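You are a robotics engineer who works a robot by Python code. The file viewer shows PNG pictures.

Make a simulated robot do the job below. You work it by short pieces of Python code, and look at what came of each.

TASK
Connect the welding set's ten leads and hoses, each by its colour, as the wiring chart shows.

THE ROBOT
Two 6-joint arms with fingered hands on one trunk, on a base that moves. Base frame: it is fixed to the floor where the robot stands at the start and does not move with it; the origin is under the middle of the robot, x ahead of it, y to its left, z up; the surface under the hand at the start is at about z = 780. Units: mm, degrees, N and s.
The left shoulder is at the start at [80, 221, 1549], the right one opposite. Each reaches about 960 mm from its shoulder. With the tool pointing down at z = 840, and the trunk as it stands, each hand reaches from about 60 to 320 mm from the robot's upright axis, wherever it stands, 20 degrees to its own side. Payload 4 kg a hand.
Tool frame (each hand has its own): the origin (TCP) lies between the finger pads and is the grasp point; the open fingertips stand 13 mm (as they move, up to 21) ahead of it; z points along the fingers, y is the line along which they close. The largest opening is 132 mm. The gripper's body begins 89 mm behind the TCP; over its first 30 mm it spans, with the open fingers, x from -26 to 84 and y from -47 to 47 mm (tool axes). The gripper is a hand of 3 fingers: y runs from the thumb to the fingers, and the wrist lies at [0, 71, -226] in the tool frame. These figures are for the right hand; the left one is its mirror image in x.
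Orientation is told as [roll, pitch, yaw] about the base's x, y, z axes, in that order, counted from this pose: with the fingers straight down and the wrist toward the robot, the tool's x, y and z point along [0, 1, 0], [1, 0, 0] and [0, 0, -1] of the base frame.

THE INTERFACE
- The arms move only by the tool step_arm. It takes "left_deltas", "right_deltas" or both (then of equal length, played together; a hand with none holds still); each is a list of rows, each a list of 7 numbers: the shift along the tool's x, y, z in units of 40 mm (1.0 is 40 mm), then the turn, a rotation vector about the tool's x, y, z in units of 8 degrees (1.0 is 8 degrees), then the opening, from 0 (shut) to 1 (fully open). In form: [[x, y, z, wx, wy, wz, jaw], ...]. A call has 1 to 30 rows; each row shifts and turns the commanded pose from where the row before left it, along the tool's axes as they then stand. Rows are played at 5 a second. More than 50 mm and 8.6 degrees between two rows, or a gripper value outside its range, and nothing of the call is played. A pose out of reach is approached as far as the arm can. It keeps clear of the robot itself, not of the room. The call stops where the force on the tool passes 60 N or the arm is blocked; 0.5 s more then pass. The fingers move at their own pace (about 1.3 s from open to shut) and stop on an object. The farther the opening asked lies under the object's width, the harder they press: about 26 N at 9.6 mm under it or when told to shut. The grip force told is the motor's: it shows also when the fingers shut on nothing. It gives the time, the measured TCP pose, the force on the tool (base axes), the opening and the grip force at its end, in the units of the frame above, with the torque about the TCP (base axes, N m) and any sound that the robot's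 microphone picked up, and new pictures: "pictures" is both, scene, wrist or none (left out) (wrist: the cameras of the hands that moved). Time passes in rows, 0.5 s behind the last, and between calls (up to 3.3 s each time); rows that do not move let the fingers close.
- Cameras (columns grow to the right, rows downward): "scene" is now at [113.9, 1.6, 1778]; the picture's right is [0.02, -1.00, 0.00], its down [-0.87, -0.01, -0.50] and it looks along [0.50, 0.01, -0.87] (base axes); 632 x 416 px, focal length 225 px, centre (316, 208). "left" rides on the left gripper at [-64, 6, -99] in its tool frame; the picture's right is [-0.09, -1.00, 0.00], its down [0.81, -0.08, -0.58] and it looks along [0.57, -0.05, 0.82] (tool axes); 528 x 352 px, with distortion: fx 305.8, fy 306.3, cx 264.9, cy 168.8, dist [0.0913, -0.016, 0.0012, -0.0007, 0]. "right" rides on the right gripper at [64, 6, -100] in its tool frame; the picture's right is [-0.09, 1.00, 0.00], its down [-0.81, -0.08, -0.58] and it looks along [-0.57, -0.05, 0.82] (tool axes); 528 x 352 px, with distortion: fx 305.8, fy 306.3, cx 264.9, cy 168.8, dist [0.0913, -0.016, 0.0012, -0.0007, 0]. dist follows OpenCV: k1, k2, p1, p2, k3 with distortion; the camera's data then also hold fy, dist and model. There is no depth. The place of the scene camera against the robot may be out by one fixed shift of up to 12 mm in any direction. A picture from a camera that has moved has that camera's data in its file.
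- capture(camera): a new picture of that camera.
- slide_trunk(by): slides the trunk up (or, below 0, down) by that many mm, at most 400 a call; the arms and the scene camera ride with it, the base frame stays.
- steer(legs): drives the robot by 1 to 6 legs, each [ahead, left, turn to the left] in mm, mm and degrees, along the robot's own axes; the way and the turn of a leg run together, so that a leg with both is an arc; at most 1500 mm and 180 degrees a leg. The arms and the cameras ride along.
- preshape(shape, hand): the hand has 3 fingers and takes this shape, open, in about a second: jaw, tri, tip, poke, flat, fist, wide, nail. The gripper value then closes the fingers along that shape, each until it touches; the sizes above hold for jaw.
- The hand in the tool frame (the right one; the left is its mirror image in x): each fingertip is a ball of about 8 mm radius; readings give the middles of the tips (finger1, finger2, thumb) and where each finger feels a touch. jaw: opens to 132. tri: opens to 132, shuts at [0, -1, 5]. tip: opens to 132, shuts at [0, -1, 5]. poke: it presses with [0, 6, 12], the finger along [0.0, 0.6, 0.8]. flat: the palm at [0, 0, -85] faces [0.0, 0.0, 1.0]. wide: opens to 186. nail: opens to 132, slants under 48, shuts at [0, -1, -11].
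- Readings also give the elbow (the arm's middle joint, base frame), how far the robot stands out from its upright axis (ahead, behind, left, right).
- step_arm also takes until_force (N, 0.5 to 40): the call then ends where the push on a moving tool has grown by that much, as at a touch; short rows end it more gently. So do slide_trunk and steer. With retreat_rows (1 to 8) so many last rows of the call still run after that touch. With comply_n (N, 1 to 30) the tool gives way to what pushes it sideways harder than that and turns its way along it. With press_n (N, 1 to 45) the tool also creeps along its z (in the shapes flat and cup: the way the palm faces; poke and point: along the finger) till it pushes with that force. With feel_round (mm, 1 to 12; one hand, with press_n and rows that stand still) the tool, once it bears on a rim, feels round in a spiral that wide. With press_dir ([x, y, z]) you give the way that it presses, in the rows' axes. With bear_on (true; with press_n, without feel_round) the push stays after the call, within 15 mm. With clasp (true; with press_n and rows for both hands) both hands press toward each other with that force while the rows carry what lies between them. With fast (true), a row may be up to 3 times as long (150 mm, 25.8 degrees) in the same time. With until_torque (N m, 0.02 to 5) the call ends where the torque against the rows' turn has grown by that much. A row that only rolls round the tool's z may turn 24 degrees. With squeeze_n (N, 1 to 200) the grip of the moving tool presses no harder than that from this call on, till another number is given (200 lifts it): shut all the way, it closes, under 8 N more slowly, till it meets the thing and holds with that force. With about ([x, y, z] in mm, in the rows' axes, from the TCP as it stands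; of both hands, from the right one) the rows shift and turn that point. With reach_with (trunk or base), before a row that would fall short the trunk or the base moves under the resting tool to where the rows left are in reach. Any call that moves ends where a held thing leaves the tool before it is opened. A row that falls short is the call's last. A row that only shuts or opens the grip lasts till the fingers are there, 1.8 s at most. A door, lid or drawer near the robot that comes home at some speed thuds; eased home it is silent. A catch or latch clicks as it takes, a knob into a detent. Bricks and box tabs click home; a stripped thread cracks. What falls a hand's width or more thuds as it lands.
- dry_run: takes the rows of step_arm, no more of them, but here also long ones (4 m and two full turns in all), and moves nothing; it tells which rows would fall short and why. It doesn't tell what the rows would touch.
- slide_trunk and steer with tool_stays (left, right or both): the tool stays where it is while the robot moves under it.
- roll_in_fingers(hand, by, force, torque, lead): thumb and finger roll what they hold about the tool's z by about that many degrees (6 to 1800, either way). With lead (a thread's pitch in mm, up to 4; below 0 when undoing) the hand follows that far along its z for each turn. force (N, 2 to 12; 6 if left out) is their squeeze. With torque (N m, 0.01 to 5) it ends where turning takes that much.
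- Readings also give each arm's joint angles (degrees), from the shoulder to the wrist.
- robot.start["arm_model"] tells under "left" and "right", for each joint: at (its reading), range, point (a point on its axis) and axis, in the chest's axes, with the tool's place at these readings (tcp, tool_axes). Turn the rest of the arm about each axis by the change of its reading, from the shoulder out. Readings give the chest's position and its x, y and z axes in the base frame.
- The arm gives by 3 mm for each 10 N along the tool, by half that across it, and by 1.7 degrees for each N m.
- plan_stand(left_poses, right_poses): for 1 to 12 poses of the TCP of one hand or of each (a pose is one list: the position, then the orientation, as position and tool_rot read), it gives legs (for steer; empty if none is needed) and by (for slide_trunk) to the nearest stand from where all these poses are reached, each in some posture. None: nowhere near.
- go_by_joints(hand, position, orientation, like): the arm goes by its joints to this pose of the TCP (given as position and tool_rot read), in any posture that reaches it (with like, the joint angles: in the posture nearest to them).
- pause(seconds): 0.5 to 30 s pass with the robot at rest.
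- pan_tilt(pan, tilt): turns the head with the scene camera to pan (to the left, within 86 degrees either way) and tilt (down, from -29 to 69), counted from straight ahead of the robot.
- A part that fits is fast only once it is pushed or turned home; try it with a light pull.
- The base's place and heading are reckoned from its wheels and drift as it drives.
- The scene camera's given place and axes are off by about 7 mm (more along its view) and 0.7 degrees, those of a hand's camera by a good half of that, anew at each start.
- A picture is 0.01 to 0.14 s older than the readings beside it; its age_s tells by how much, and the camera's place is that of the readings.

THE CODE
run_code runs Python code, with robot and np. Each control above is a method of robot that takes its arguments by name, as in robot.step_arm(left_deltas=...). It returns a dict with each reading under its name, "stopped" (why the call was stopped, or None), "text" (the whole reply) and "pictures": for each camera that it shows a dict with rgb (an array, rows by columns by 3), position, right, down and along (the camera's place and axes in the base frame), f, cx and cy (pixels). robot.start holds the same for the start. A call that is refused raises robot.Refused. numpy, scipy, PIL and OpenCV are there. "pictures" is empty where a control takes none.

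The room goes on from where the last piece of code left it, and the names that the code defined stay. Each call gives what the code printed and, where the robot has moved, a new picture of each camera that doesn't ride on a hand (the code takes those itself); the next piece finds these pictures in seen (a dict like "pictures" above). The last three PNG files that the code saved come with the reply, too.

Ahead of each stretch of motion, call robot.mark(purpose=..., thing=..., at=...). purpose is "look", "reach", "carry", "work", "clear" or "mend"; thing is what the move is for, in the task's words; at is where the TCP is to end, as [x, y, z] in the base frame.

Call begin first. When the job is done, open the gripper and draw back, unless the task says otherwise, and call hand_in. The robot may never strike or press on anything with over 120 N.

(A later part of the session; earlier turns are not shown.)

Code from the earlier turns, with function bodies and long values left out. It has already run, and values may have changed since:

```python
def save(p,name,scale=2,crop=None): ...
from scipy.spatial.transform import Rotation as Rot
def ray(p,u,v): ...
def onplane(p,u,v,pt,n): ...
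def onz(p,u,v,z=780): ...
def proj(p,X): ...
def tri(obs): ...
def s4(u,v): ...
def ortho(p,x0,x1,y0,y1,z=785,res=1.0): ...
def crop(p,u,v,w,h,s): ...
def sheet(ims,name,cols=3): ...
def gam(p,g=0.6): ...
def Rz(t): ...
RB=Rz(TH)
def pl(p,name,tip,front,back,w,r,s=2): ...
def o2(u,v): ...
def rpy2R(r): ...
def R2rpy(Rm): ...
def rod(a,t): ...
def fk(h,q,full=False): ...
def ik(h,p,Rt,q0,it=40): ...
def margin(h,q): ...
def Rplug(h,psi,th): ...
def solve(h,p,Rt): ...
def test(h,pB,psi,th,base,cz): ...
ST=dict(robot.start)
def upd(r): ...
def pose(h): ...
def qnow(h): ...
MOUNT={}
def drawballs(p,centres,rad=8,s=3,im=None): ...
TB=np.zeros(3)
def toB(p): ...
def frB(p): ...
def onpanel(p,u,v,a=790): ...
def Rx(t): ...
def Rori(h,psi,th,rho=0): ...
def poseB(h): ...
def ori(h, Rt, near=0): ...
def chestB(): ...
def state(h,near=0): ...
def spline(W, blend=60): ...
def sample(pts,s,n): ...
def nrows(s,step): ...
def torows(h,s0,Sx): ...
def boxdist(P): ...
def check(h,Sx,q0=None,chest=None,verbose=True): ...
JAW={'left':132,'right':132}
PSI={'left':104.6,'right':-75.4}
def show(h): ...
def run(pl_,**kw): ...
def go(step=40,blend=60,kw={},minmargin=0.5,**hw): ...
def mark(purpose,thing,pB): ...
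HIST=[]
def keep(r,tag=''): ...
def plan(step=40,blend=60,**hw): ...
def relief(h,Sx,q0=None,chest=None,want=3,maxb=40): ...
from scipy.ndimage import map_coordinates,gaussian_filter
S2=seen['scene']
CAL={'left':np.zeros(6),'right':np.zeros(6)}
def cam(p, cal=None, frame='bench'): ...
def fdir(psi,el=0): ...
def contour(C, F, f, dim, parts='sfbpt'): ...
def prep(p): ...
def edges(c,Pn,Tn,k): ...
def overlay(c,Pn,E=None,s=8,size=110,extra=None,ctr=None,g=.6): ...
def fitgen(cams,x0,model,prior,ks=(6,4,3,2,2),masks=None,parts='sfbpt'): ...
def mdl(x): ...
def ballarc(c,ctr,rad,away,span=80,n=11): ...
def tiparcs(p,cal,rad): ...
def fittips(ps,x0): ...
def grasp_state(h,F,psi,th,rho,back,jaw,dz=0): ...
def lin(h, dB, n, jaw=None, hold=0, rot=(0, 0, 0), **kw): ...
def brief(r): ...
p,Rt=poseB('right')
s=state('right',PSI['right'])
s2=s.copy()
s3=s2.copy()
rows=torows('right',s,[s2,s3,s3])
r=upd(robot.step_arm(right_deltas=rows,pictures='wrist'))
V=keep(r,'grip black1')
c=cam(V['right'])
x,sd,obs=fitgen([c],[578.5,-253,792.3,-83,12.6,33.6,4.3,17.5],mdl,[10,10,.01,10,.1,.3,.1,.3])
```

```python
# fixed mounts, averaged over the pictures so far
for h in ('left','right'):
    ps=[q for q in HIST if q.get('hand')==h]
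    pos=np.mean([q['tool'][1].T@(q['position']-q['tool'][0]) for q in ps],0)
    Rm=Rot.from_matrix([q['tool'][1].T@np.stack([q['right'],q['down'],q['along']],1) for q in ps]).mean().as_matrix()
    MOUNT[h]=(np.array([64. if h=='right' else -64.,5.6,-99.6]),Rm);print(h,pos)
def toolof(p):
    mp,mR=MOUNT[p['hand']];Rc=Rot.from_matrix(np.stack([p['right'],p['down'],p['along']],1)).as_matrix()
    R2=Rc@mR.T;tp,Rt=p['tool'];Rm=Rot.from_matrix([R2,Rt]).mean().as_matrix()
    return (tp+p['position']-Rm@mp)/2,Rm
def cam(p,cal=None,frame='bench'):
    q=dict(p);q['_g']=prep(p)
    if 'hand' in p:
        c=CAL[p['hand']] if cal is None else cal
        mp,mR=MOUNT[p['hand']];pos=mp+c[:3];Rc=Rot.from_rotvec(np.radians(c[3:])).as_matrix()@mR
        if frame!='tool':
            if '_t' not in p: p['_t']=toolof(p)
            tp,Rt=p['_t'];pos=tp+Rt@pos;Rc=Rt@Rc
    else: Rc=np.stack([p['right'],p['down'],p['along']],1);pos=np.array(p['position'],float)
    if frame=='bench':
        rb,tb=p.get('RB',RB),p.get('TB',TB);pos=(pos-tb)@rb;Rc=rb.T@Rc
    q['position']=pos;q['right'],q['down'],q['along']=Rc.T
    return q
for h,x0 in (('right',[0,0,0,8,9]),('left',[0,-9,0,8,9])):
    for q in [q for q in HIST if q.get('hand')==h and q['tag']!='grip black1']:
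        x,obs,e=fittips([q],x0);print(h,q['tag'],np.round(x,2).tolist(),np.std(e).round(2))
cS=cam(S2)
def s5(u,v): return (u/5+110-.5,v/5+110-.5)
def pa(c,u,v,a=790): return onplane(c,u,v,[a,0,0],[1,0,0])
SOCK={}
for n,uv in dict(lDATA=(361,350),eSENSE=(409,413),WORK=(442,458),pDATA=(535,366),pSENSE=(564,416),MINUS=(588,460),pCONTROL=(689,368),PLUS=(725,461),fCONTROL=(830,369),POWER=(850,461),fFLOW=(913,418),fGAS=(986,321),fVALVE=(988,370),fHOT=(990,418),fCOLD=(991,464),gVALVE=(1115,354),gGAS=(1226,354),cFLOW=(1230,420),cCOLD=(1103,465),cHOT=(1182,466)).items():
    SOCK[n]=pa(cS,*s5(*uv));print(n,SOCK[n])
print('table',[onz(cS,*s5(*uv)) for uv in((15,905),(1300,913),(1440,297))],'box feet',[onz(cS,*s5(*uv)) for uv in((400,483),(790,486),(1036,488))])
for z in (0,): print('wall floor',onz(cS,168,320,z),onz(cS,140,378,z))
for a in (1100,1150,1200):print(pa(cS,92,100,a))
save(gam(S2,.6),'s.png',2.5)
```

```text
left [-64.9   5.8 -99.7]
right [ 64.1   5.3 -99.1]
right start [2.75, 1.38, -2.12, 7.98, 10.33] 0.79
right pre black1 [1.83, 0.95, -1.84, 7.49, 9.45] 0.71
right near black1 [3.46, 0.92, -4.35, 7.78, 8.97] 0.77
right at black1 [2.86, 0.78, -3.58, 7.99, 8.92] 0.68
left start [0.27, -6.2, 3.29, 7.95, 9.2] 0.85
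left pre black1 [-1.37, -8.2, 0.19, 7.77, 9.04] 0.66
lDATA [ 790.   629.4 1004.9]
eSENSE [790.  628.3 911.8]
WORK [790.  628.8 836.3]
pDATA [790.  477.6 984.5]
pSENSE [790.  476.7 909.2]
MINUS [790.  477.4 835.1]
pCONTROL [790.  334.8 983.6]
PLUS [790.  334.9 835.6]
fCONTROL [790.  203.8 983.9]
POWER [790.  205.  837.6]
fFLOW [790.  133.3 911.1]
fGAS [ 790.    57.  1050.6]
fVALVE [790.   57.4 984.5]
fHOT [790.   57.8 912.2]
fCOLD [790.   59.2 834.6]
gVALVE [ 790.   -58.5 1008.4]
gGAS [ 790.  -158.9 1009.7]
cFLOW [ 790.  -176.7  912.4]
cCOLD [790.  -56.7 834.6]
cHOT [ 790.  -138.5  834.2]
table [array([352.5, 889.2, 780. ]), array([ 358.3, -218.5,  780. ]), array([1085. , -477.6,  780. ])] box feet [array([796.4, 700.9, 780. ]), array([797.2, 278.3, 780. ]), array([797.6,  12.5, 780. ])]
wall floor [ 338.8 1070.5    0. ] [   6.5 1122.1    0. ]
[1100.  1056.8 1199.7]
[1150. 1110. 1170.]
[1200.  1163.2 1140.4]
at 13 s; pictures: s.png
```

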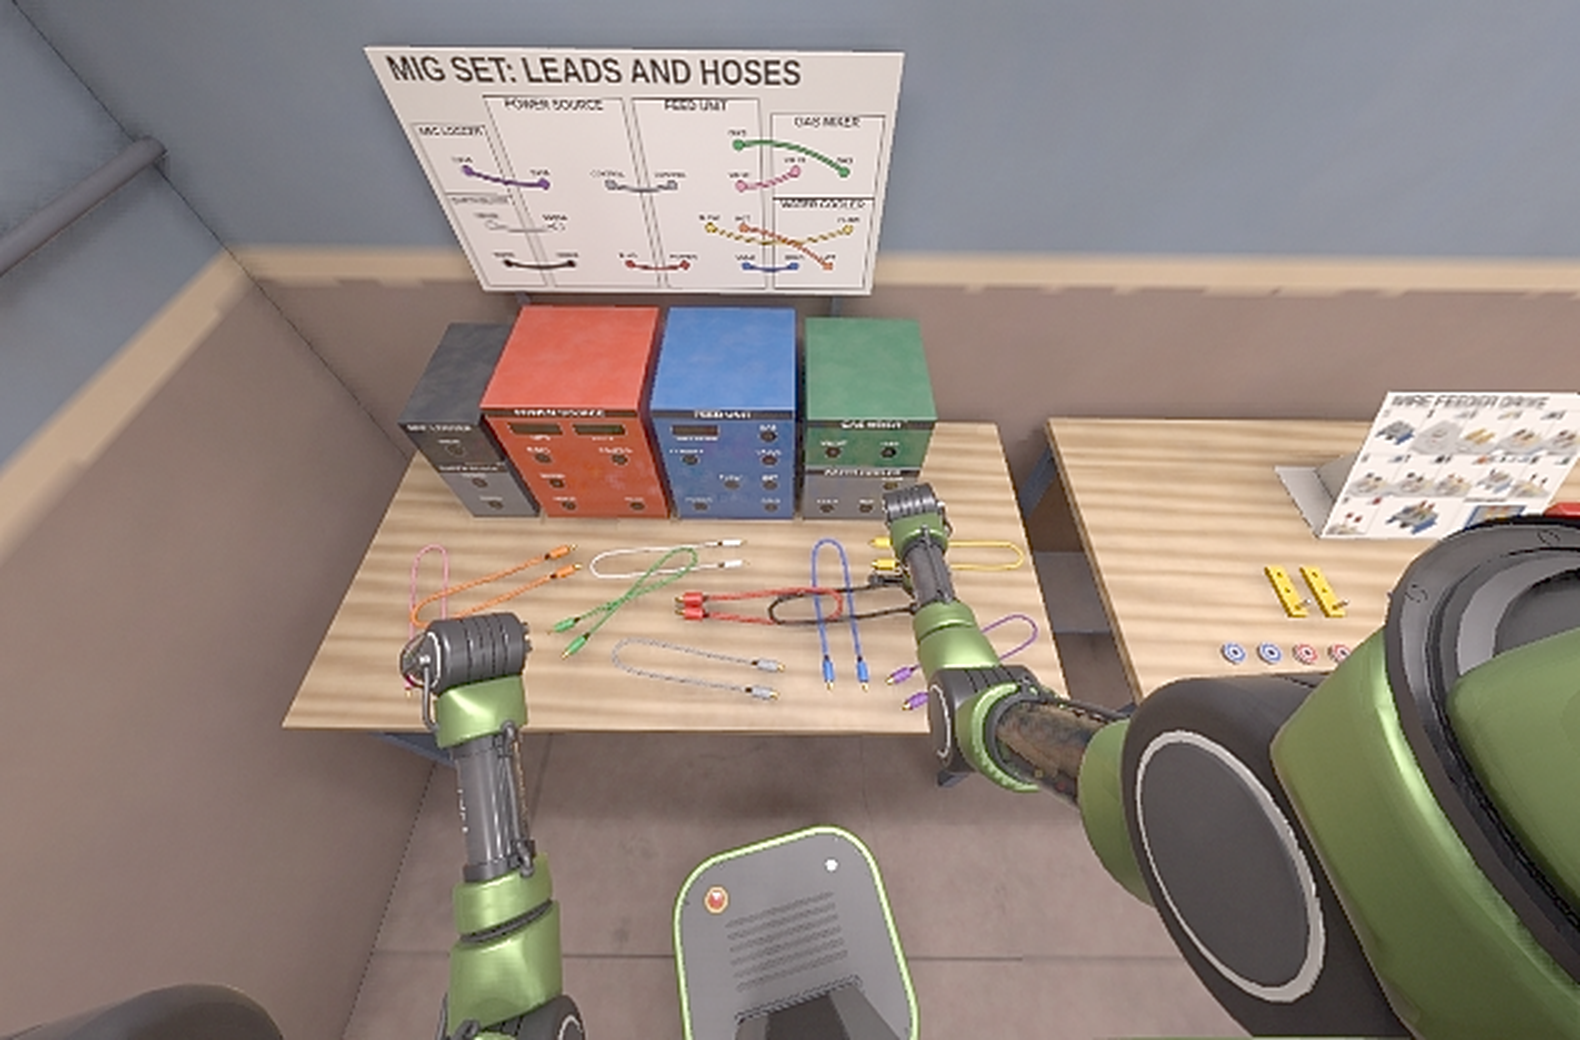

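```python
CAL['right'][:3]=[2.6,1.0,-2.8];CAL['left'][:3]=[-0.8,-7.6,1.0]
DIM={'black':[12.6,33.6,4.3,17.5]}
def tdir(h,yaw,pit):
    yaw,pit=np.radians(yaw),np.radians(pit);sg=-1 if h=='right' else 1
    return np.array([sg*np.cos(pit)*np.cos(yaw),np.sin(yaw),np.sin(pit)*np.cos(yaw)])
def inhand(p,col,x0,prior=(3,3,1.0,4,4),ks=(8,5,3,2,2)):
    h=p['hand'];c=cam(p,frame='tool')
    m=lambda x:(x[:3],tdir(h,x[3],x[4]),DIM[col])
    x,sd,obs=fitgen([c],x0,m,prior,ks)
    return x,sd,overlay(c,contour(c['position'],*m(x))[0],obs[0][0],s=4,size=200)
Vg=V['right']
xh,sd,im=inhand(Vg,'black',[-19.5,1,9.5,0,12.5],prior=(5,5,5,5,8));print(xh,sd)
mark('carry','black lead',[760,618,835])
r=go(step=36,right=[[575,-225,850,-80,13,9,0],[560,-50,960,-10,13,4,0]],kw=dict(pictures='wrist'))
V=keep(r,'lift black1');print(ST['right_fingertips'],ST.get('right_touch'))
xh2,sd,im2=inhand(V['right'],'black',xh,prior=(5,5,5,5,8));print(xh2,sd)
sheet([im,im2],'z.png',2);save(gam(V['right'],.7),'r.png',2)
def scene(box=(110,170,440,310),s=5,name='s.png'):
    p=dict(robot.capture(camera='scene')['pictures']['scene']);p['RB']=RB.copy();p['TB']=TB.copy();save(p,name,s,box);return p
S3=scene()
```

```text
[-18.3   1.3   8.3  -2.   12.7] [0.6 0.1 0.7 0.3 0.4]
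right rows 15 ik err 0.0 min margin 4.1 at 8 [  -3.4   10.7   77.5  -28.4 -110.9  -31.8] end [ -13.6    8.9   87.2  -36.9 -108.2  -54.8] clear [193.6 164.8 202.2 193.  117.5 402.7 269.3]
stopped: None t 16.3
right state [558.  -50.3 960.   -9.9  12.8   3.8  22.1] F [ 0.7  0.1 -0.9] M [-0.04, -0.09, -0.05] grip 26.0 q [ -13.7    8.2   88.6  -36.9 -108.6  -55.2]
[[12.6, 17.3, 4.6], [-12.4, 18.9, 4.9], [0.0, -17.1, 3.3]] [[10.4, 13.2, 4.1], [-12.3, 13.3, 4.1], [-0.2, -11.8, 3.9]]
[-17.3   1.3   5.8  -0.3   9.4] [0.6 0.1 0.6 0.2 0.4]
at 17 s; pictures: scene, z.png, r.png, s.png
```

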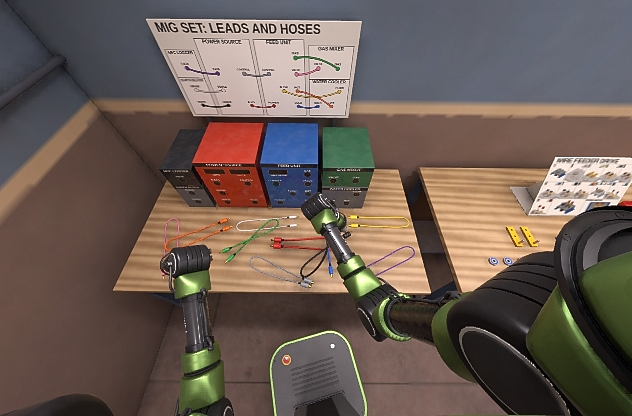

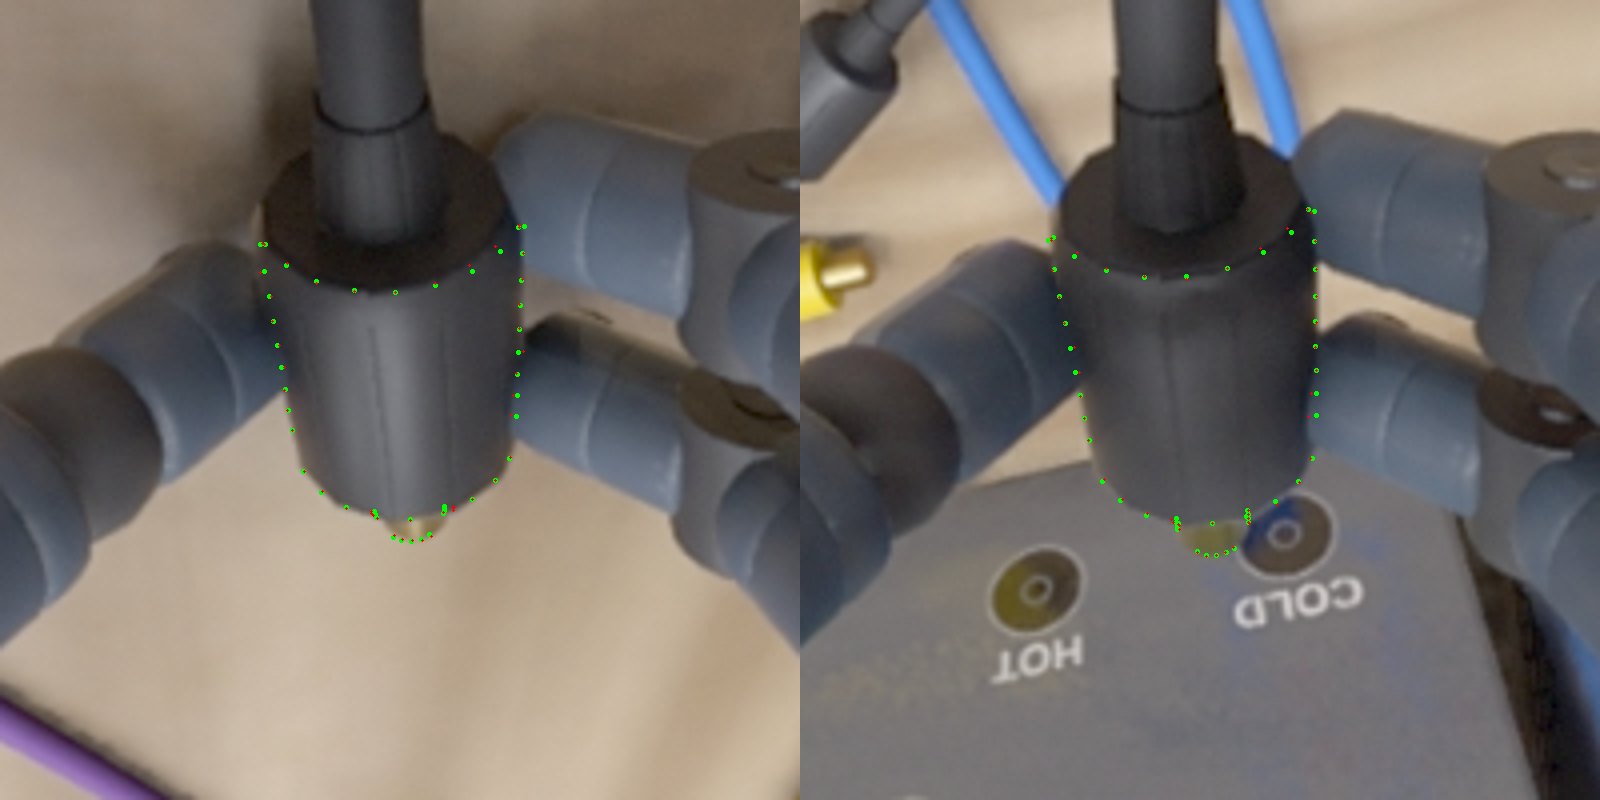

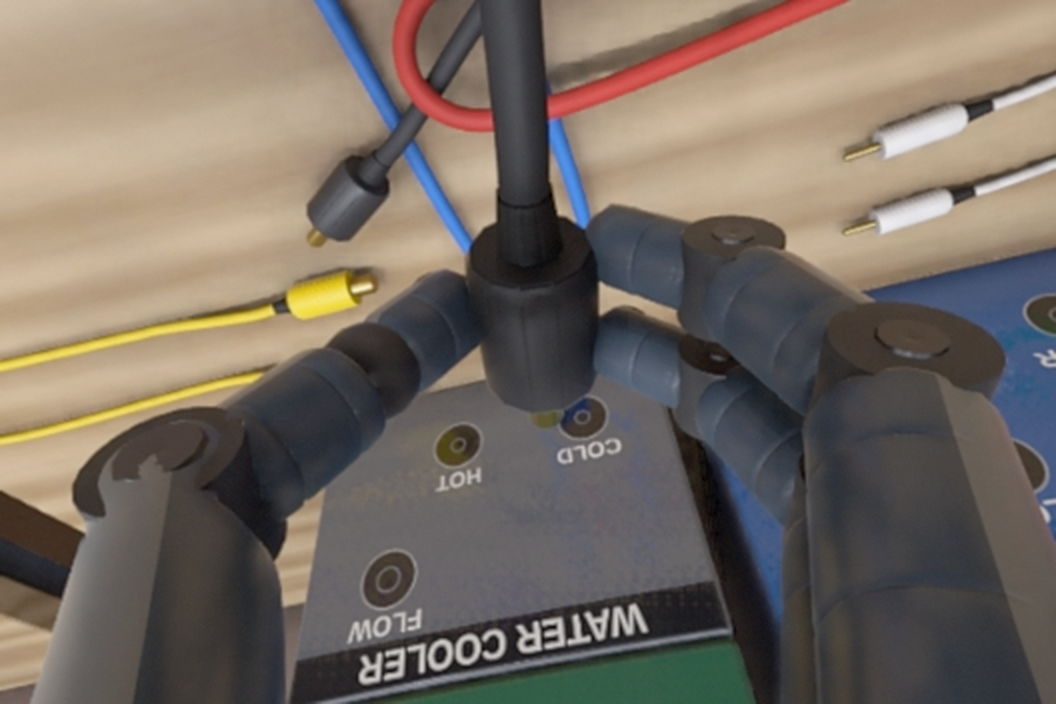

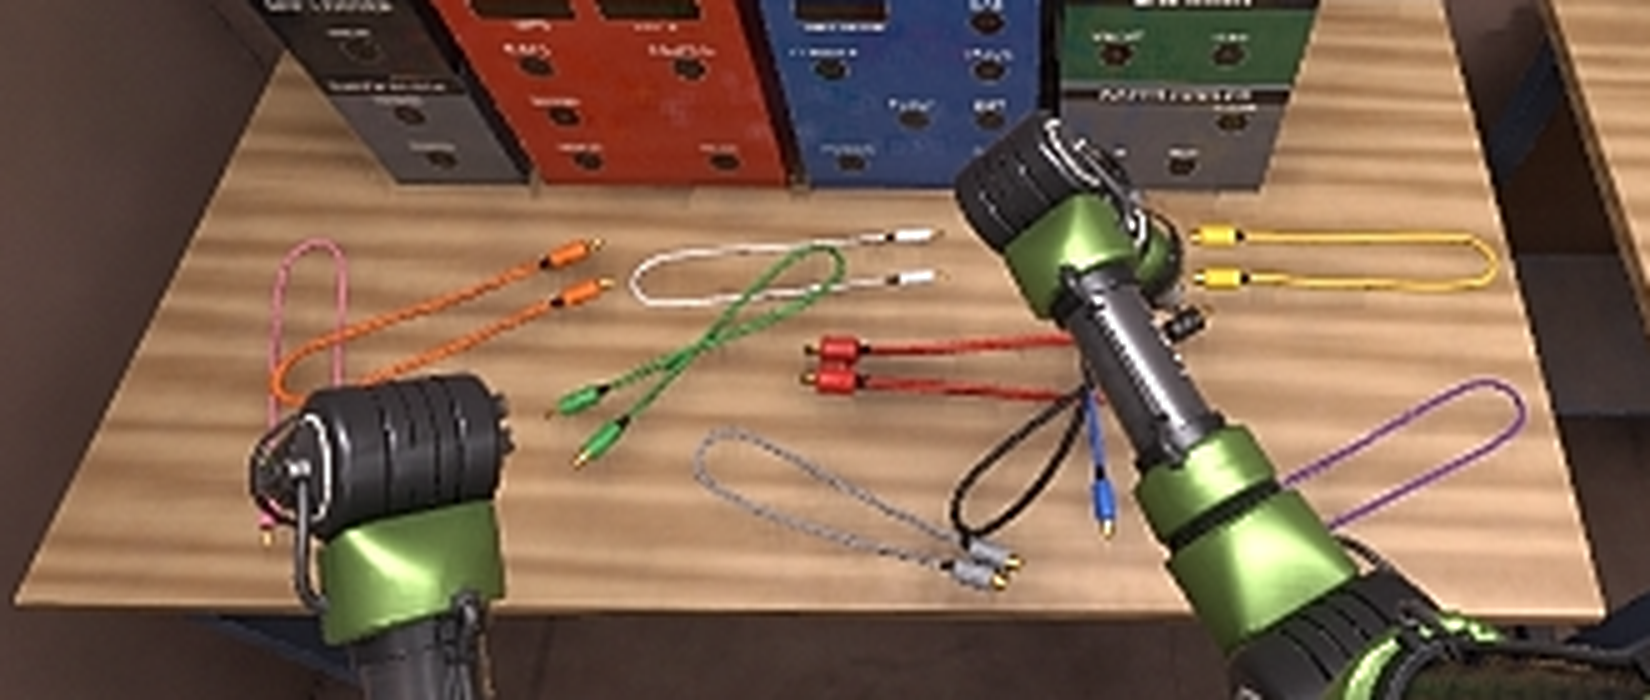

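```python
pl_=plan(step=30,right=[[575,-30,1060,-8,22,2,0],[620,20,1230,-5,52,0,0]])
Q,e,mg=check('right',pl_['right'][0])
if e<2 and mg>0:
    r=run(pl_,pictures='wrist');V=keep(r,'high black1');print(ST['right_fingertips'],ST.get('right_touch'))
    S3=scene()
    save(gam(robot.capture(camera='left')['pictures']['left'],.7),'l.png',2)
```

```text
relief right (0, 8) 0.9
right rows 12 ik err 0.0 min margin 3.9 at 4 [ -21.7    7.   102.9  -51.4 -111.1  -52.6] end [ -28.7   15.7  110.2  -69.1 -110.   -57.7] clear [228.7 232.5 291.  175.  235.9 498.5 396. ]
stopped: None t 19.8
right state [ 618.7   20.7 1231.9   -5.    52.5    0.2   22.3] F [ 0.4 -0.9 -1.3] M [-0.01, -0.07, 0.02] grip 26.5 q [ -29.2   15.   111.5  -69.7 -110.2  -57.6]
[[12.6, 17.3, 4.6], [-12.4, 18.9, 4.9], [0.6, -17.6, 2.3]] [[10.4, 12.8, 3.5], [-11.9, 13.2, 3.8], [0.5, -11.5, 3.9]]
at 20 s; pictures: scene, s.png, l.png
```

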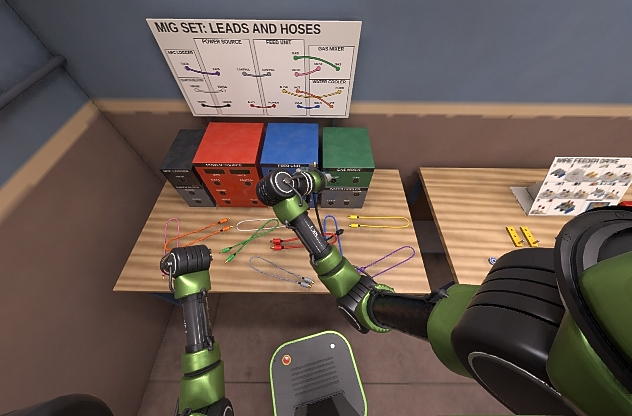

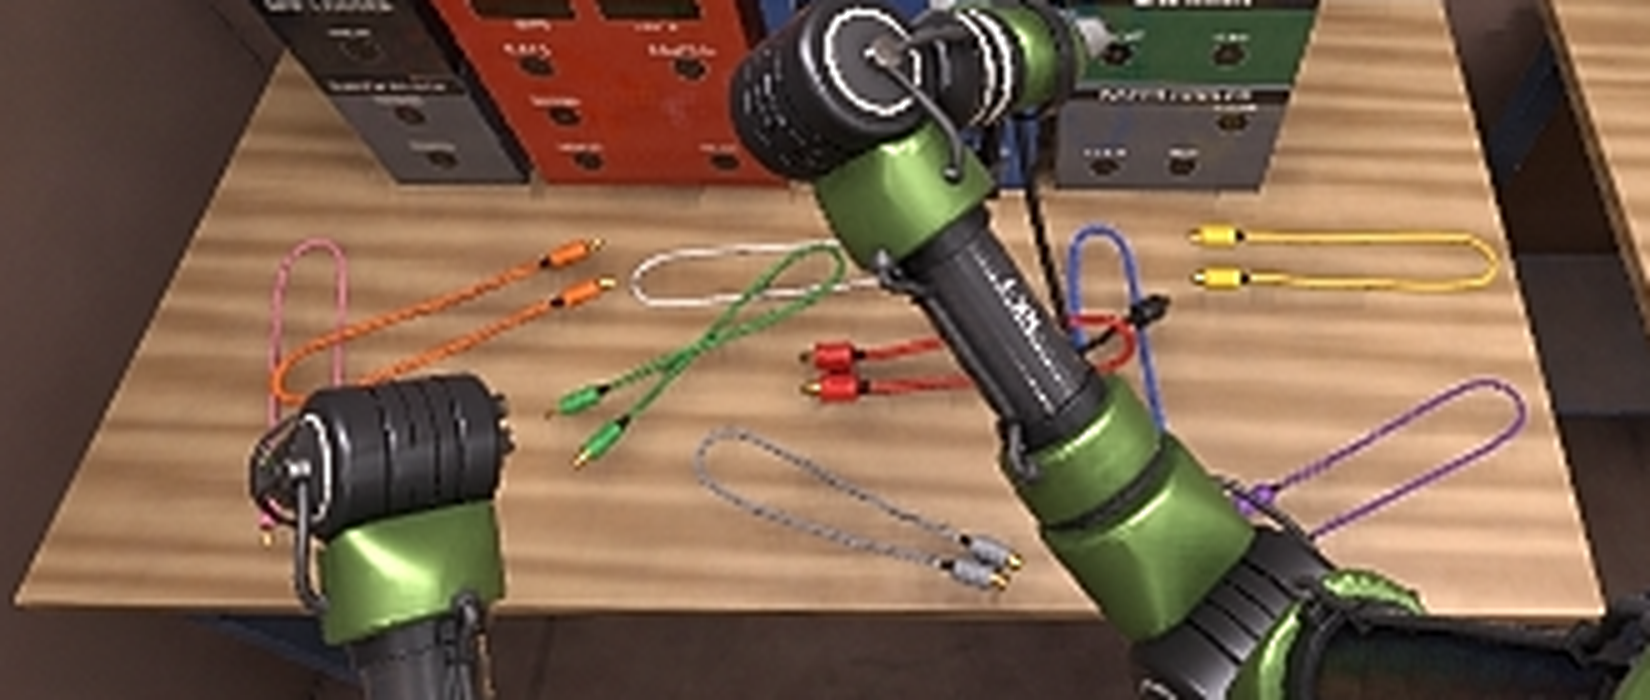

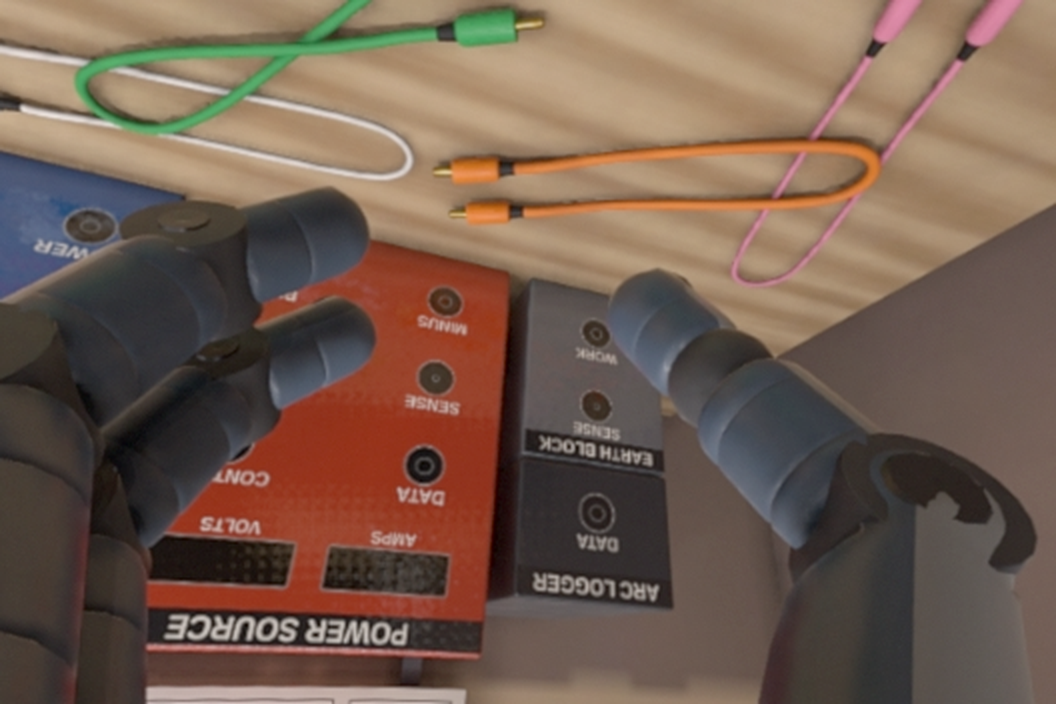

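```python
pl_=plan(step=26,right=[[650,110,1330,0,70,0,0],[660,130,1430,0,82,0,0]])
Q,e,mg=check('right',pl_['right'][0])
if e<2 and mg>0:
    r=run(pl_,pictures='wrist');V=keep(r,'higher black1');print(ST['right_fingertips'],ST.get('right_touch'))
    S3=scene((110,110,440,310))
    save(gam(V['right'],.7),'r.png',2)
```

```text
right rows 12 ik err 0.0 min margin 5.4 at 0 [ -29.3   15.9  110.4  -69.8 -109.6  -57.2] end [-37.6  31.4 102.9 -87.3 -96.1 -49.3] clear [295.2 333.2 296.5 190.5 376.1 467.3 438.6]
stopped: None t 23.2
right state [ 661.4  130.6 1428.5    0.1   81.6   -0.1   22.3] F [ 0.1  0.  -1.5] M [0.02, -0.04, 0.0] grip 25.8 q [-37.9  31.1 103.9 -87.5 -96.3 -50.1]
[[12.4, 17.7, 3.5], [-12.2, 17.6, 3.8], [0.6, -17.6, 2.3]] [[10.7, 13.0, 4.0], [-12.6, 12.9, 3.6], [-0.3, -12.3, 4.4]]
at 23 s; pictures: scene, s.png, r.png
```

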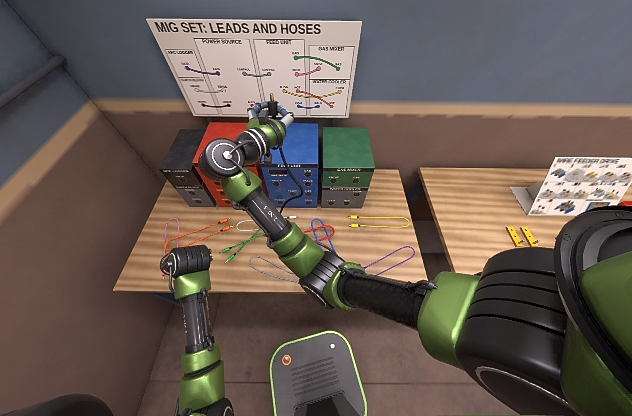

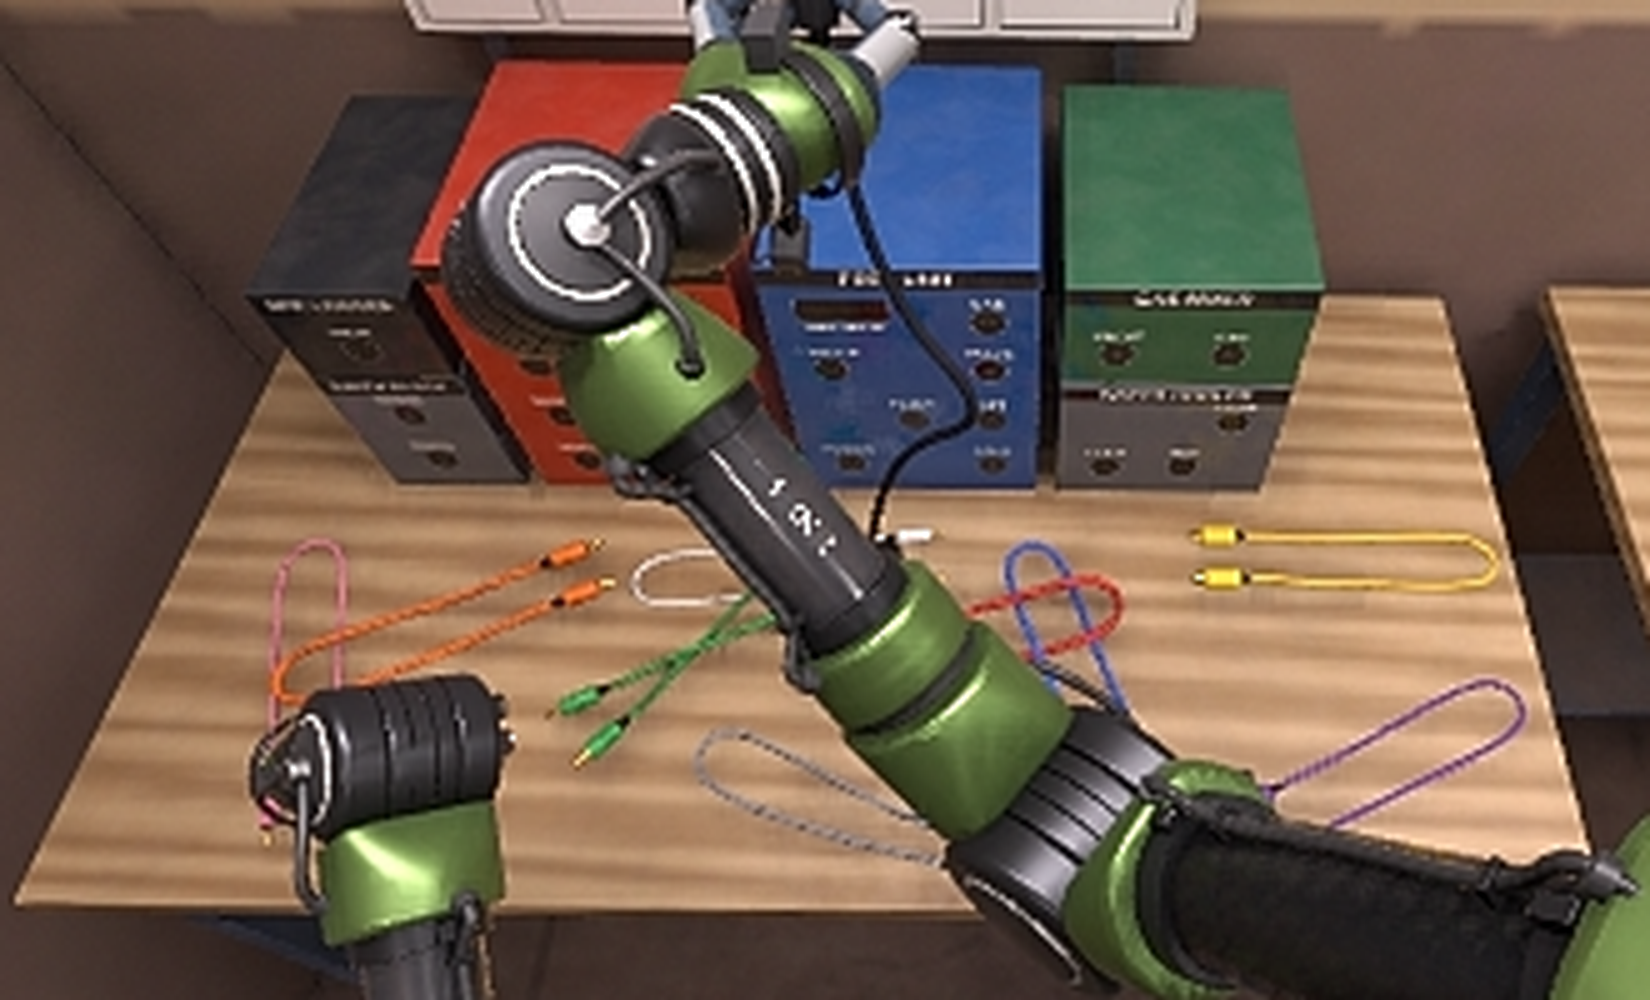

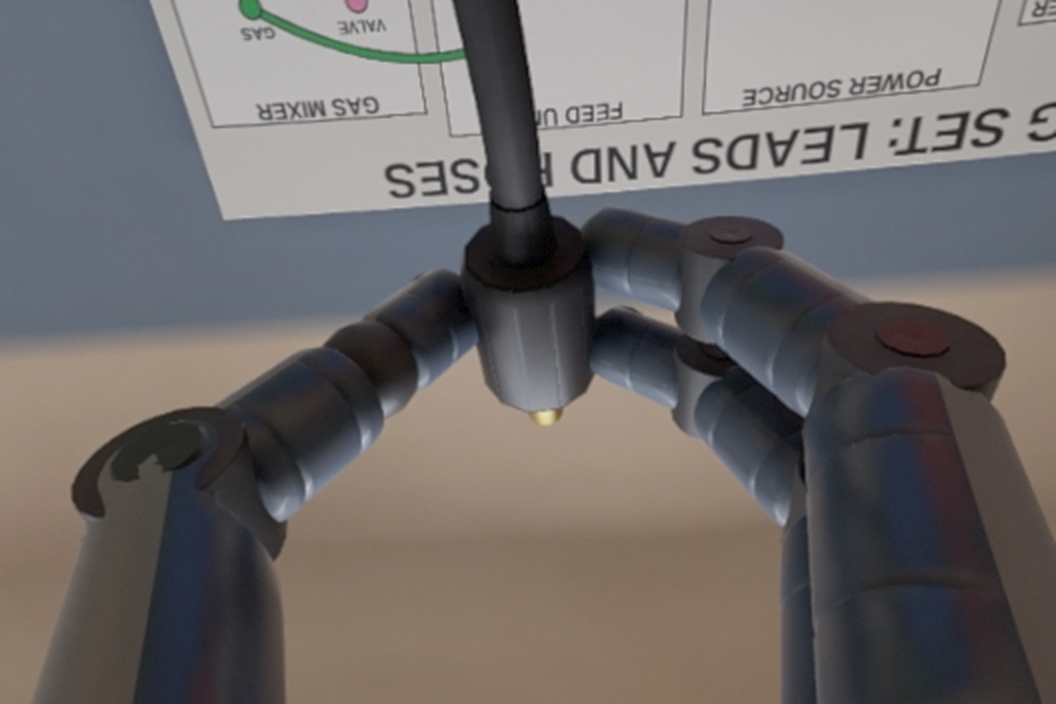

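```python
def q_at(h,s,base,cz):
    q=solve(h,np.array(s[:3],float)-[base[0]+4,base[1],cz],Rori(h,*s[3:6]))
    return None if q is None else (q.round(0).tolist(),round(margin(h,q)))
for base in ((110,560),(110,610)):
  for cz in (1300,1350,1400):
    print(base,cz)
    for s in ([772,468,833,0,11,0],[772,619,833,0,11,0],[772,619,833,0,11,10],[772,619,833,0,11,-10],[740,580,797,0,12,0],[658,460,796,-64,10,3],[650,520,1100,0,40,0]): print('   ',s,q_at('right',s,base,cz))
pl_=plan(step=26,right=[[550,100,1440,30,85,0,0]]);check('right',pl_['right'][0]);
print(ST['robot x, y, heading'],ST['chest position'])
```

```text
(110, 560) 1300
    [772, 468, 833, 0, 11, 0] ([-20.0, 33.0, 71.0, -43.0, -106.0, -77.0], 9)
    [772, 619, 833, 0, 11, 0] ([-33.0, 47.0, 46.0, -40.0, -106.0, -60.0], 9)
    [772, 619, 833, 0, 11, 10] ([-30.0, 42.0, 57.0, -32.0, -105.0, -62.0], 10)
    [772, 619, 833, 0, 11, -10] ([-36.0, 56.0, 27.0, -47.0, -104.0, -54.0], 11)
    [740, 580, 797, 0, 12, 0] ([-32.0, 35.0, 61.0, -41.0, -107.0, -62.0], 8)
    [658, 460, 796, -64, 10, 3] ([-20.0, 25.0, 78.0, -17.0, -139.0, -12.0], -24)
    [650, 520, 1100, 0, 40, 0] ([-38.0, 28.0, 124.0, -72.0, -122.0, -94.0], -7)
(110, 560) 1350
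    [772, 468, 833, 0, 11, 0] ([-20.0, 32.0, 64.0, -41.0, -100.0, -72.0], 15)
    [772, 619, 833, 0, 11, 0] ([-33.0, 50.0, 33.0, -38.0, -97.0, -53.0], 18)
    [772, 619, 833, 0, 11, 10] ([-30.0, 42.0, 48.0, -31.0, -97.0, -57.0], 18)
    [772, 619, 833, 0, 11, -10] None
    [740, 580, 797, 0, 12, 0] ([-32.0, 36.0, 51.0, -40.0, -100.0, -56.0], 15)
    [658, 460, 796, -64, 10, 3] ([-20.0, 25.0, 70.0, -15.0, -131.0, -9.0], -16)
    [650, 520, 1100, 0, 40, 0] ([-39.0, 22.0, 123.0, -68.0, -119.0, -86.0], -4)
(110, 560) 1400
    [772, 468, 833, 0, 11, 0] ([-20.0, 33.0, 54.0, -41.0, -93.0, -66.0], 22)
    [772, 619, 833, 0, 11, 0] None
    [772, 619, 833, 0, 11, 10] ([-30.0, 46.0, 33.0, -30.0, -88.0, -51.0], 18)
    [772, 619, 833, 0, 11, -10] None
    [740, 580, 797, 0, 12, 0] ([-32.0, 40.0, 35.0, -39.0, -91.0, -49.0], 20)
    [658, 460, 796, -64, 10, 3] ([-20.0, 26.0, 61.0, -13.0, -122.0, -6.0], -7)
    [650, 520, 1100, 0, 40, 0] ([-39.0, 16.0, 120.0, -64.0, -116.0, -77.0], -1)
(110, 610) 1300
    [772, 468, 833, 0, 11, 0] ([-16.0, 30.0, 76.0, -43.0, -104.0, -82.0], 11)
    [772, 619, 833, 0, 11, 0] ([-29.0, 41.0, 57.0, -41.0, -107.0, -66.0], 8)
    [772, 619, 833, 0, 11, 10] ([-26.0, 37.0, 65.0, -32.0, -106.0, -67.0], 9)
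    [772, 619, 833, 0, 11, -10] ([-32.0, 45.0, 46.0, -49.0, -108.0, -64.0], 7)
    [740, 580, 797, 0, 12, 0] ([-27.0, 31.0, 69.0, -42.0, -106.0, -68.0], 9)
    [658, 460, 796, -64, 10, 3] ([-15.0, 23.0, 82.0, -22.0, -138.0, -20.0], -23)
    [650, 520, 1100, 0, 40, 0] ([-33.0, 25.0, 129.0, -69.0, -120.0, -98.0], -5)
(110, 610) 1350
    [772, 468, 833, 0, 11, 0] ([-16.0, 29.0, 69.0, -42.0, -98.0, -77.0], 17)
    [772, 619, 833, 0, 11, 0] ([-29.0, 41.0, 48.0, -40.0, -100.0, -60.0], 15)
    [772, 619, 833, 0, 11, 10] ([-26.0, 37.0, 57.0, -31.0, -99.0, -63.0], 16)
    [772, 619, 833, 0, 11, -10] ([-32.0, 48.0, 32.0, -47.0, -100.0, -55.0], 15)
    [740, 580, 797, 0, 12, 0] ([-27.0, 31.0, 60.0, -41.0, -100.0, -62.0], 15)
    [658, 460, 796, -64, 10, 3] ([-15.0, 22.0, 74.0, -19.0, -131.0, -16.0], -16)
    [650, 520, 1100, 0, 40, 0] ([-33.0, 19.0, 128.0, -65.0, -117.0, -90.0], -2)
(110, 610) 1400
    [772, 468, 833, 0, 11, 0] ([-16.0, 30.0, 60.0, -41.0, -92.0, -71.0], 23)
    [772, 619, 833, 0, 11, 0] ([-29.0, 45.0, 33.0, -39.0, -92.0, -53.0], 18)
    [772, 619, 833, 0, 11, 10] ([-26.0, 38.0, 47.0, -31.0, -91.0, -58.0], 24)
    [772, 619, 833, 0, 11, -10] None
    [740, 580, 797, 0, 12, 0] ([-27.0, 33.0, 48.0, -40.0, -92.0, -56.0], 23)
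    [658, 460, 796, -64, 10, 3] ([-15.0, 23.0, 65.0, -17.0, -123.0, -12.0], -8)
    [650, 520, 1100, 0, 40, 0] ([-33.0, 13.0, 126.0, -61.0, -113.0, -81.0], 2)
right rows 9 ik err 0.0 min margin 7.4 at 8 [-37.4   9.5 139.6 -63.8 -79.6 -65.7] end [-37.4   9.5 139.6 -63.8 -79.6 -65.7] clear [383.1 411.5 339.1 323.5 444.6 469.  456.6]
[2.0, -4.0, 0.1] [3.5, 0.9, 1548.8]
at 23 s; pictures: none, as the robot has not moved
```

```python
def baseB():
    x,y,hd=ST['robot x, y, heading'];p=toB([x,y,0]);return np.array([p[0],p[1],hd-np.degrees(np.arctan2(RB[1,0],RB[0,0]))])
def drive(a,b,hd=0,**kw):
    cur=baseB();d=Rz(-np.radians(cur[2]))[:2,:2]@(np.array([a,b])-cur[:2]);t=np.radians(hd-cur[2])
    if abs(t)>1e-3:
        Vm=np.array([[np.sin(t),-(1-np.cos(t))],[1-np.cos(t),np.sin(t)]])/t;d=np.linalg.solve(Vm,d)
    r=upd(robot.steer(legs=[[float(d[0]),float(d[1]),float(np.degrees(t))]],**kw));brief(r);print('base',baseB())
    for h in PSI: PSI[h]=state(h,PSI[h])[3];show(h)
    return r
def trunk(cz,**kw):
    r=upd(robot.slide_trunk(by=float(cz-ST['chest position'][2]),**kw));brief(r);print('chest',ST['chest position']);return r
r=go(step=26,right=[[560,70,1440,22,84,0,0]],kw=dict(pictures='none'))
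r=drive(110,590)
S3=scene((130,60,500,330),4)
V=keep(robot.capture(camera='left'),'park');save(gam(V['left'],.7),'l.png',2)
```

```text
right rows 7 ik err 0.0 min margin 8.2 at 6 [-37.   10.7 138.8 -70.  -84.  -65.3] end [-37.   10.7 138.8 -70.  -84.  -65.3] clear [383.9 412.4 340.  324.1 445.6 469.5 457.2]
stopped: None t 28.7
right state [ 558.2   68.2 1439.7   22.    84.2    0.1   22.6] F [-0.2  0.9 -2.1] M [0.04, -0.03, 0.0] grip 25.7 q [-37.4  10.1 139.9 -70.5 -84.  -65.4]
stopped: None t 32.3
base [109.3 592.   -0.2]
left state [ 600.9  888.  1051.3    0.1   28.2   -0.1   45.6] F [ 0.  -0.1 -0.2] M [-0.02, 0.0, -0.01] grip 0.1 q [  1.5 -10.9 120.1 -39.7 -82.3 -85. ]
right state [ 667.1  512.4 1440.3    7.3   84.2    0.2   22.6] F [ 0.2 -0.  -1.6] M [0.03, -0.04, 0.02] grip 26.2 q [-37.3  10.2 139.8 -70.4 -84.1 -65.5]
at 33 s; pictures: scene, s.png, l.png
```

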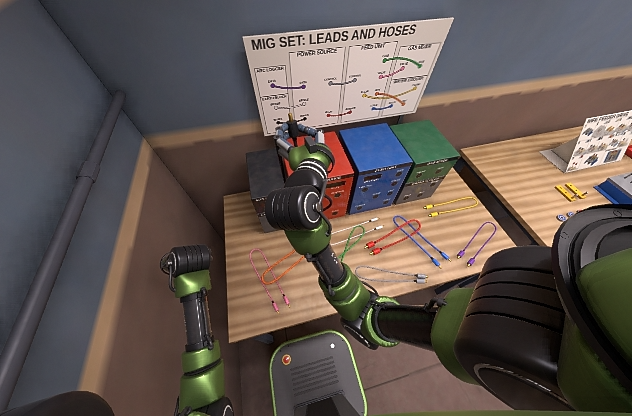

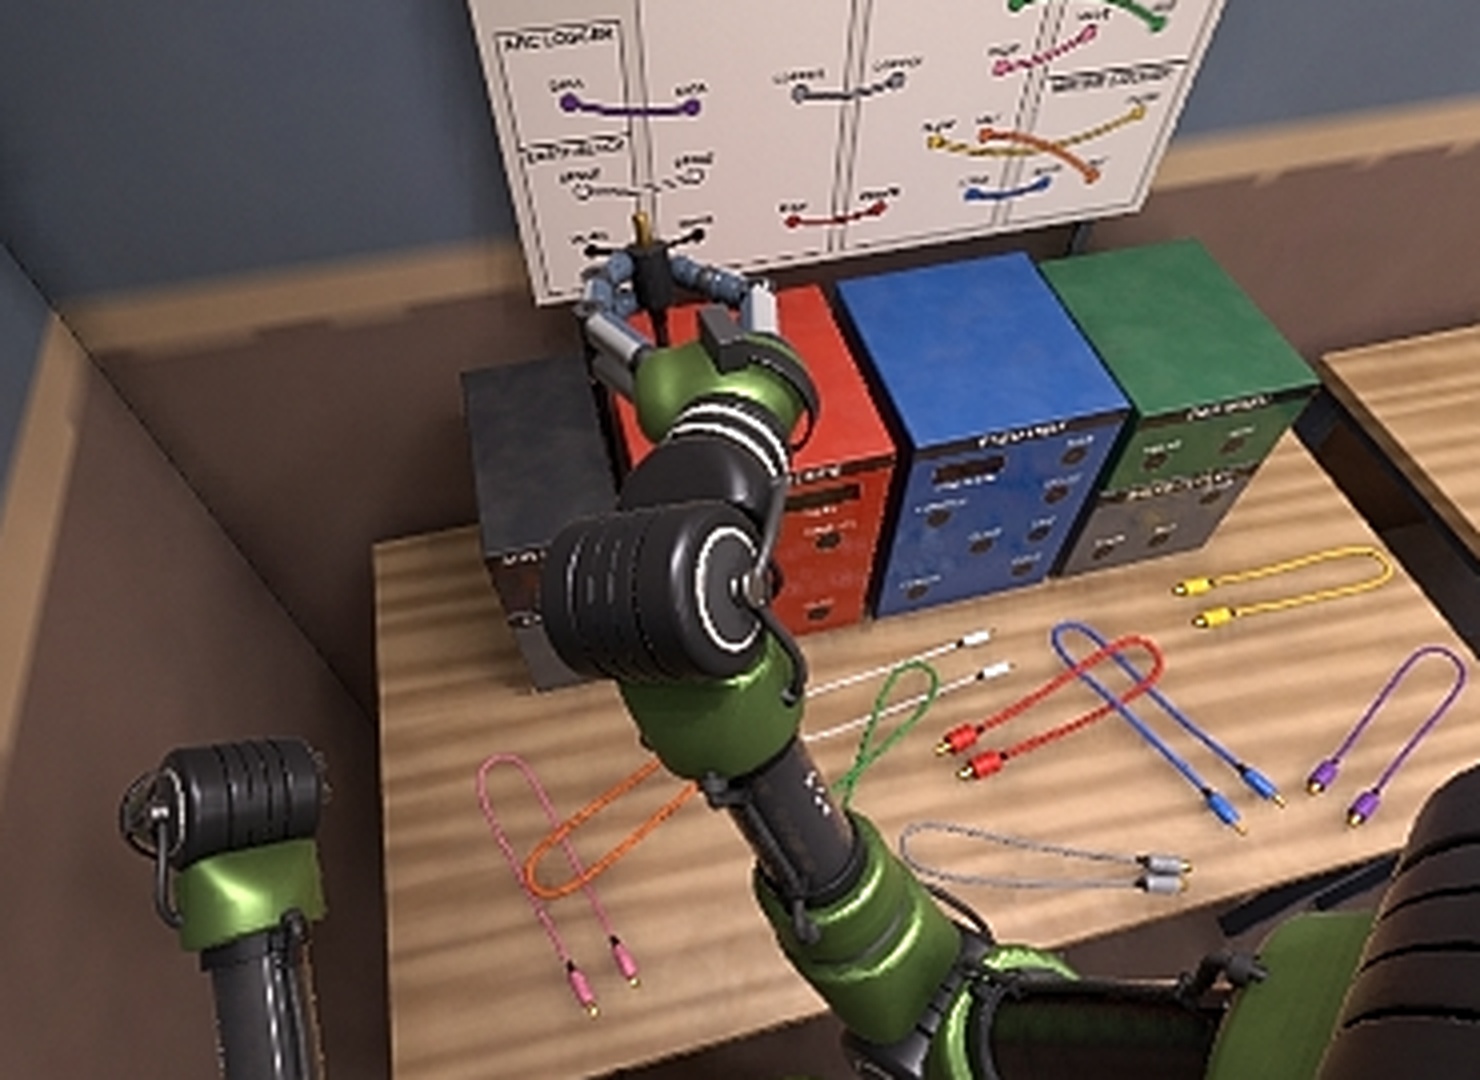

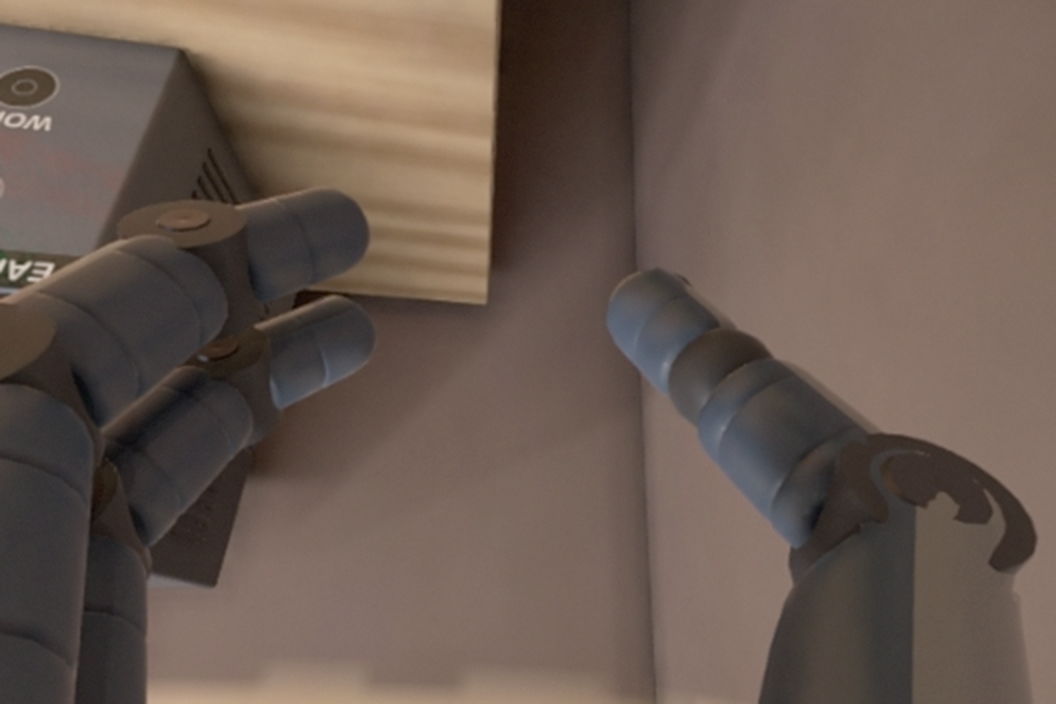

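```python
def findsock(c,X,rad=16,search=4,known_r=True):
    # fit the centre of a socket's dark disc near X (bench), returns pixel
    g=prep(c).mean(-1);t=np.linspace(0,2*np.pi,24,endpoint=False)
    def ring(r): return proj(c,X+np.stack([0*t,r*np.cos(t),r*np.sin(t)],1))
    u0=proj(c,X)[0];ri=np.vstack([ring(rad*.75),ring(rad*.45)]);ro=ring(rad*1.25)
    best=None
    for du in np.arange(-search,search+.01,.25):
        for dv in np.arange(-search,search+.01,.25):
            sc=np.median(map_coordinates(g,[ro[:,1]+dv,ro[:,0]+du],order=1))-map_coordinates(g,[ri[:,1]+dv,ri[:,0]+du],order=1).mean()
            if best is None or sc>best[0]: best=(sc,du,dv)
    return u0+best[1:],best[0]
c3=cam(S3)
for n in ('pCONTROL','PLUS','fCONTROL','POWER','fFLOW','fGAS','fHOT','fCOLD','gVALVE','gGAS','cCOLD','cHOT'):
    u,sc=findsock(c3,SOCK[n]);u2,sc2=findsock(cS,SOCK[n]);print(n,pa(c3,*u)-pa(cS,*u2),round(sc,2))
print([onz(c3,u/4+130-.5,v/4+60-.5) for u,v in((374,545),(390,1070),(600,1075),(1400,855),(875,617),(1055,577))])
cl=cam(V['left']);print('WORK by left',pa(cl,26/2-.5,87/2-.5),'earth corner',onz(cl,183/2,48/2),'table',onz(cl,487/2,303/2),onz(cl,498/2,5/2))
```

```text
pCONTROL [ 0.  -5.3  5.7] 0.14
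PLUS [ 0.  -3.   3.8] 0.11
fCONTROL [ 0.  -3.3  4.6] 0.11
POWER [ 0.  -0.4  1.9] 0.08
fFLOW [0.  1.3 8.3] 0.09
fGAS [ 0.  -2.6  2.6] 0.1
fHOT [ 0.  -1.6  5.7] 0.11
fCOLD [0.  1.1 6.8] 0.08
gVALVE [ 0.  -0.4  5. ] 0.09
gGAS [0.  3.9 4.1] 0.06
cCOLD [0.  2.4 4.9] 0.1
cHOT [0.  4.5 3.7] 0.1
[array([1085.7,  888.2,  780. ]), array([412.3, 885.2, 780. ]), array([357.2, 683.9, 780. ]), array([ 355.7, -223.4,  780. ]), array([801.6, 247.5, 780. ]), array([803.3, -11.3, 780. ])]
WORK by left [790.  608.5 821.9] earth corner [785.5 683.9 780. ] table [1069.4  876.9  780. ] [730.2 876.4 780. ]
at 33 s; pictures: none, as the robot has not moved
```

```python
r=go(step=30,right=[[700,560,1432,8,82,0,0]],left=[[540,850,1110,-55,22,0,132]],kw=dict(pictures='wrist'))
V=keep(r,'hang');save(gam(V['left'],.7),'l.png',2.5)
```

```text
right rows 13 ik err 0.0 min margin 8.2 at 0 [-36.9  10.7 138.8 -70.  -83.9 -65.1] end [-39.3  16.6 129.4 -71.1 -85.  -63.1] clear [357.4 386.4 311.  309.9 423.1 430.3 415.9]
left rows 13 ik err 0.0 min margin 11.9 at 12 [  15.8  -14.4  135.1    3.5  -76.2 -152.1] end [  15.8  -14.4  135.1    3.5  -76.2 -152.1] clear [291.5 299.6 330.2 252.7 314.1 580.9 455.4]
stopped: None t 40.3
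right state [ 701.4  563.1 1431.9    8.    82.    -0.2   22.1] F [ 0.3 -0.3 -1. ] M [0.0, -0.01, 0.02] grip 25.8 q [-39.8  16.1 130.4 -71.6 -85.1 -63.4]
left state [ 539.5  849.5 1108.9  -54.9   22.     0.   131.9] F [ 0.3  0.5 -0.2] M [-0.01, -0.01, -0.04] grip 0.0 q [  15.7  -15.5  136.2    3.3  -75.9 -151.9]
at 40 s; pictures: scene, l.png
```

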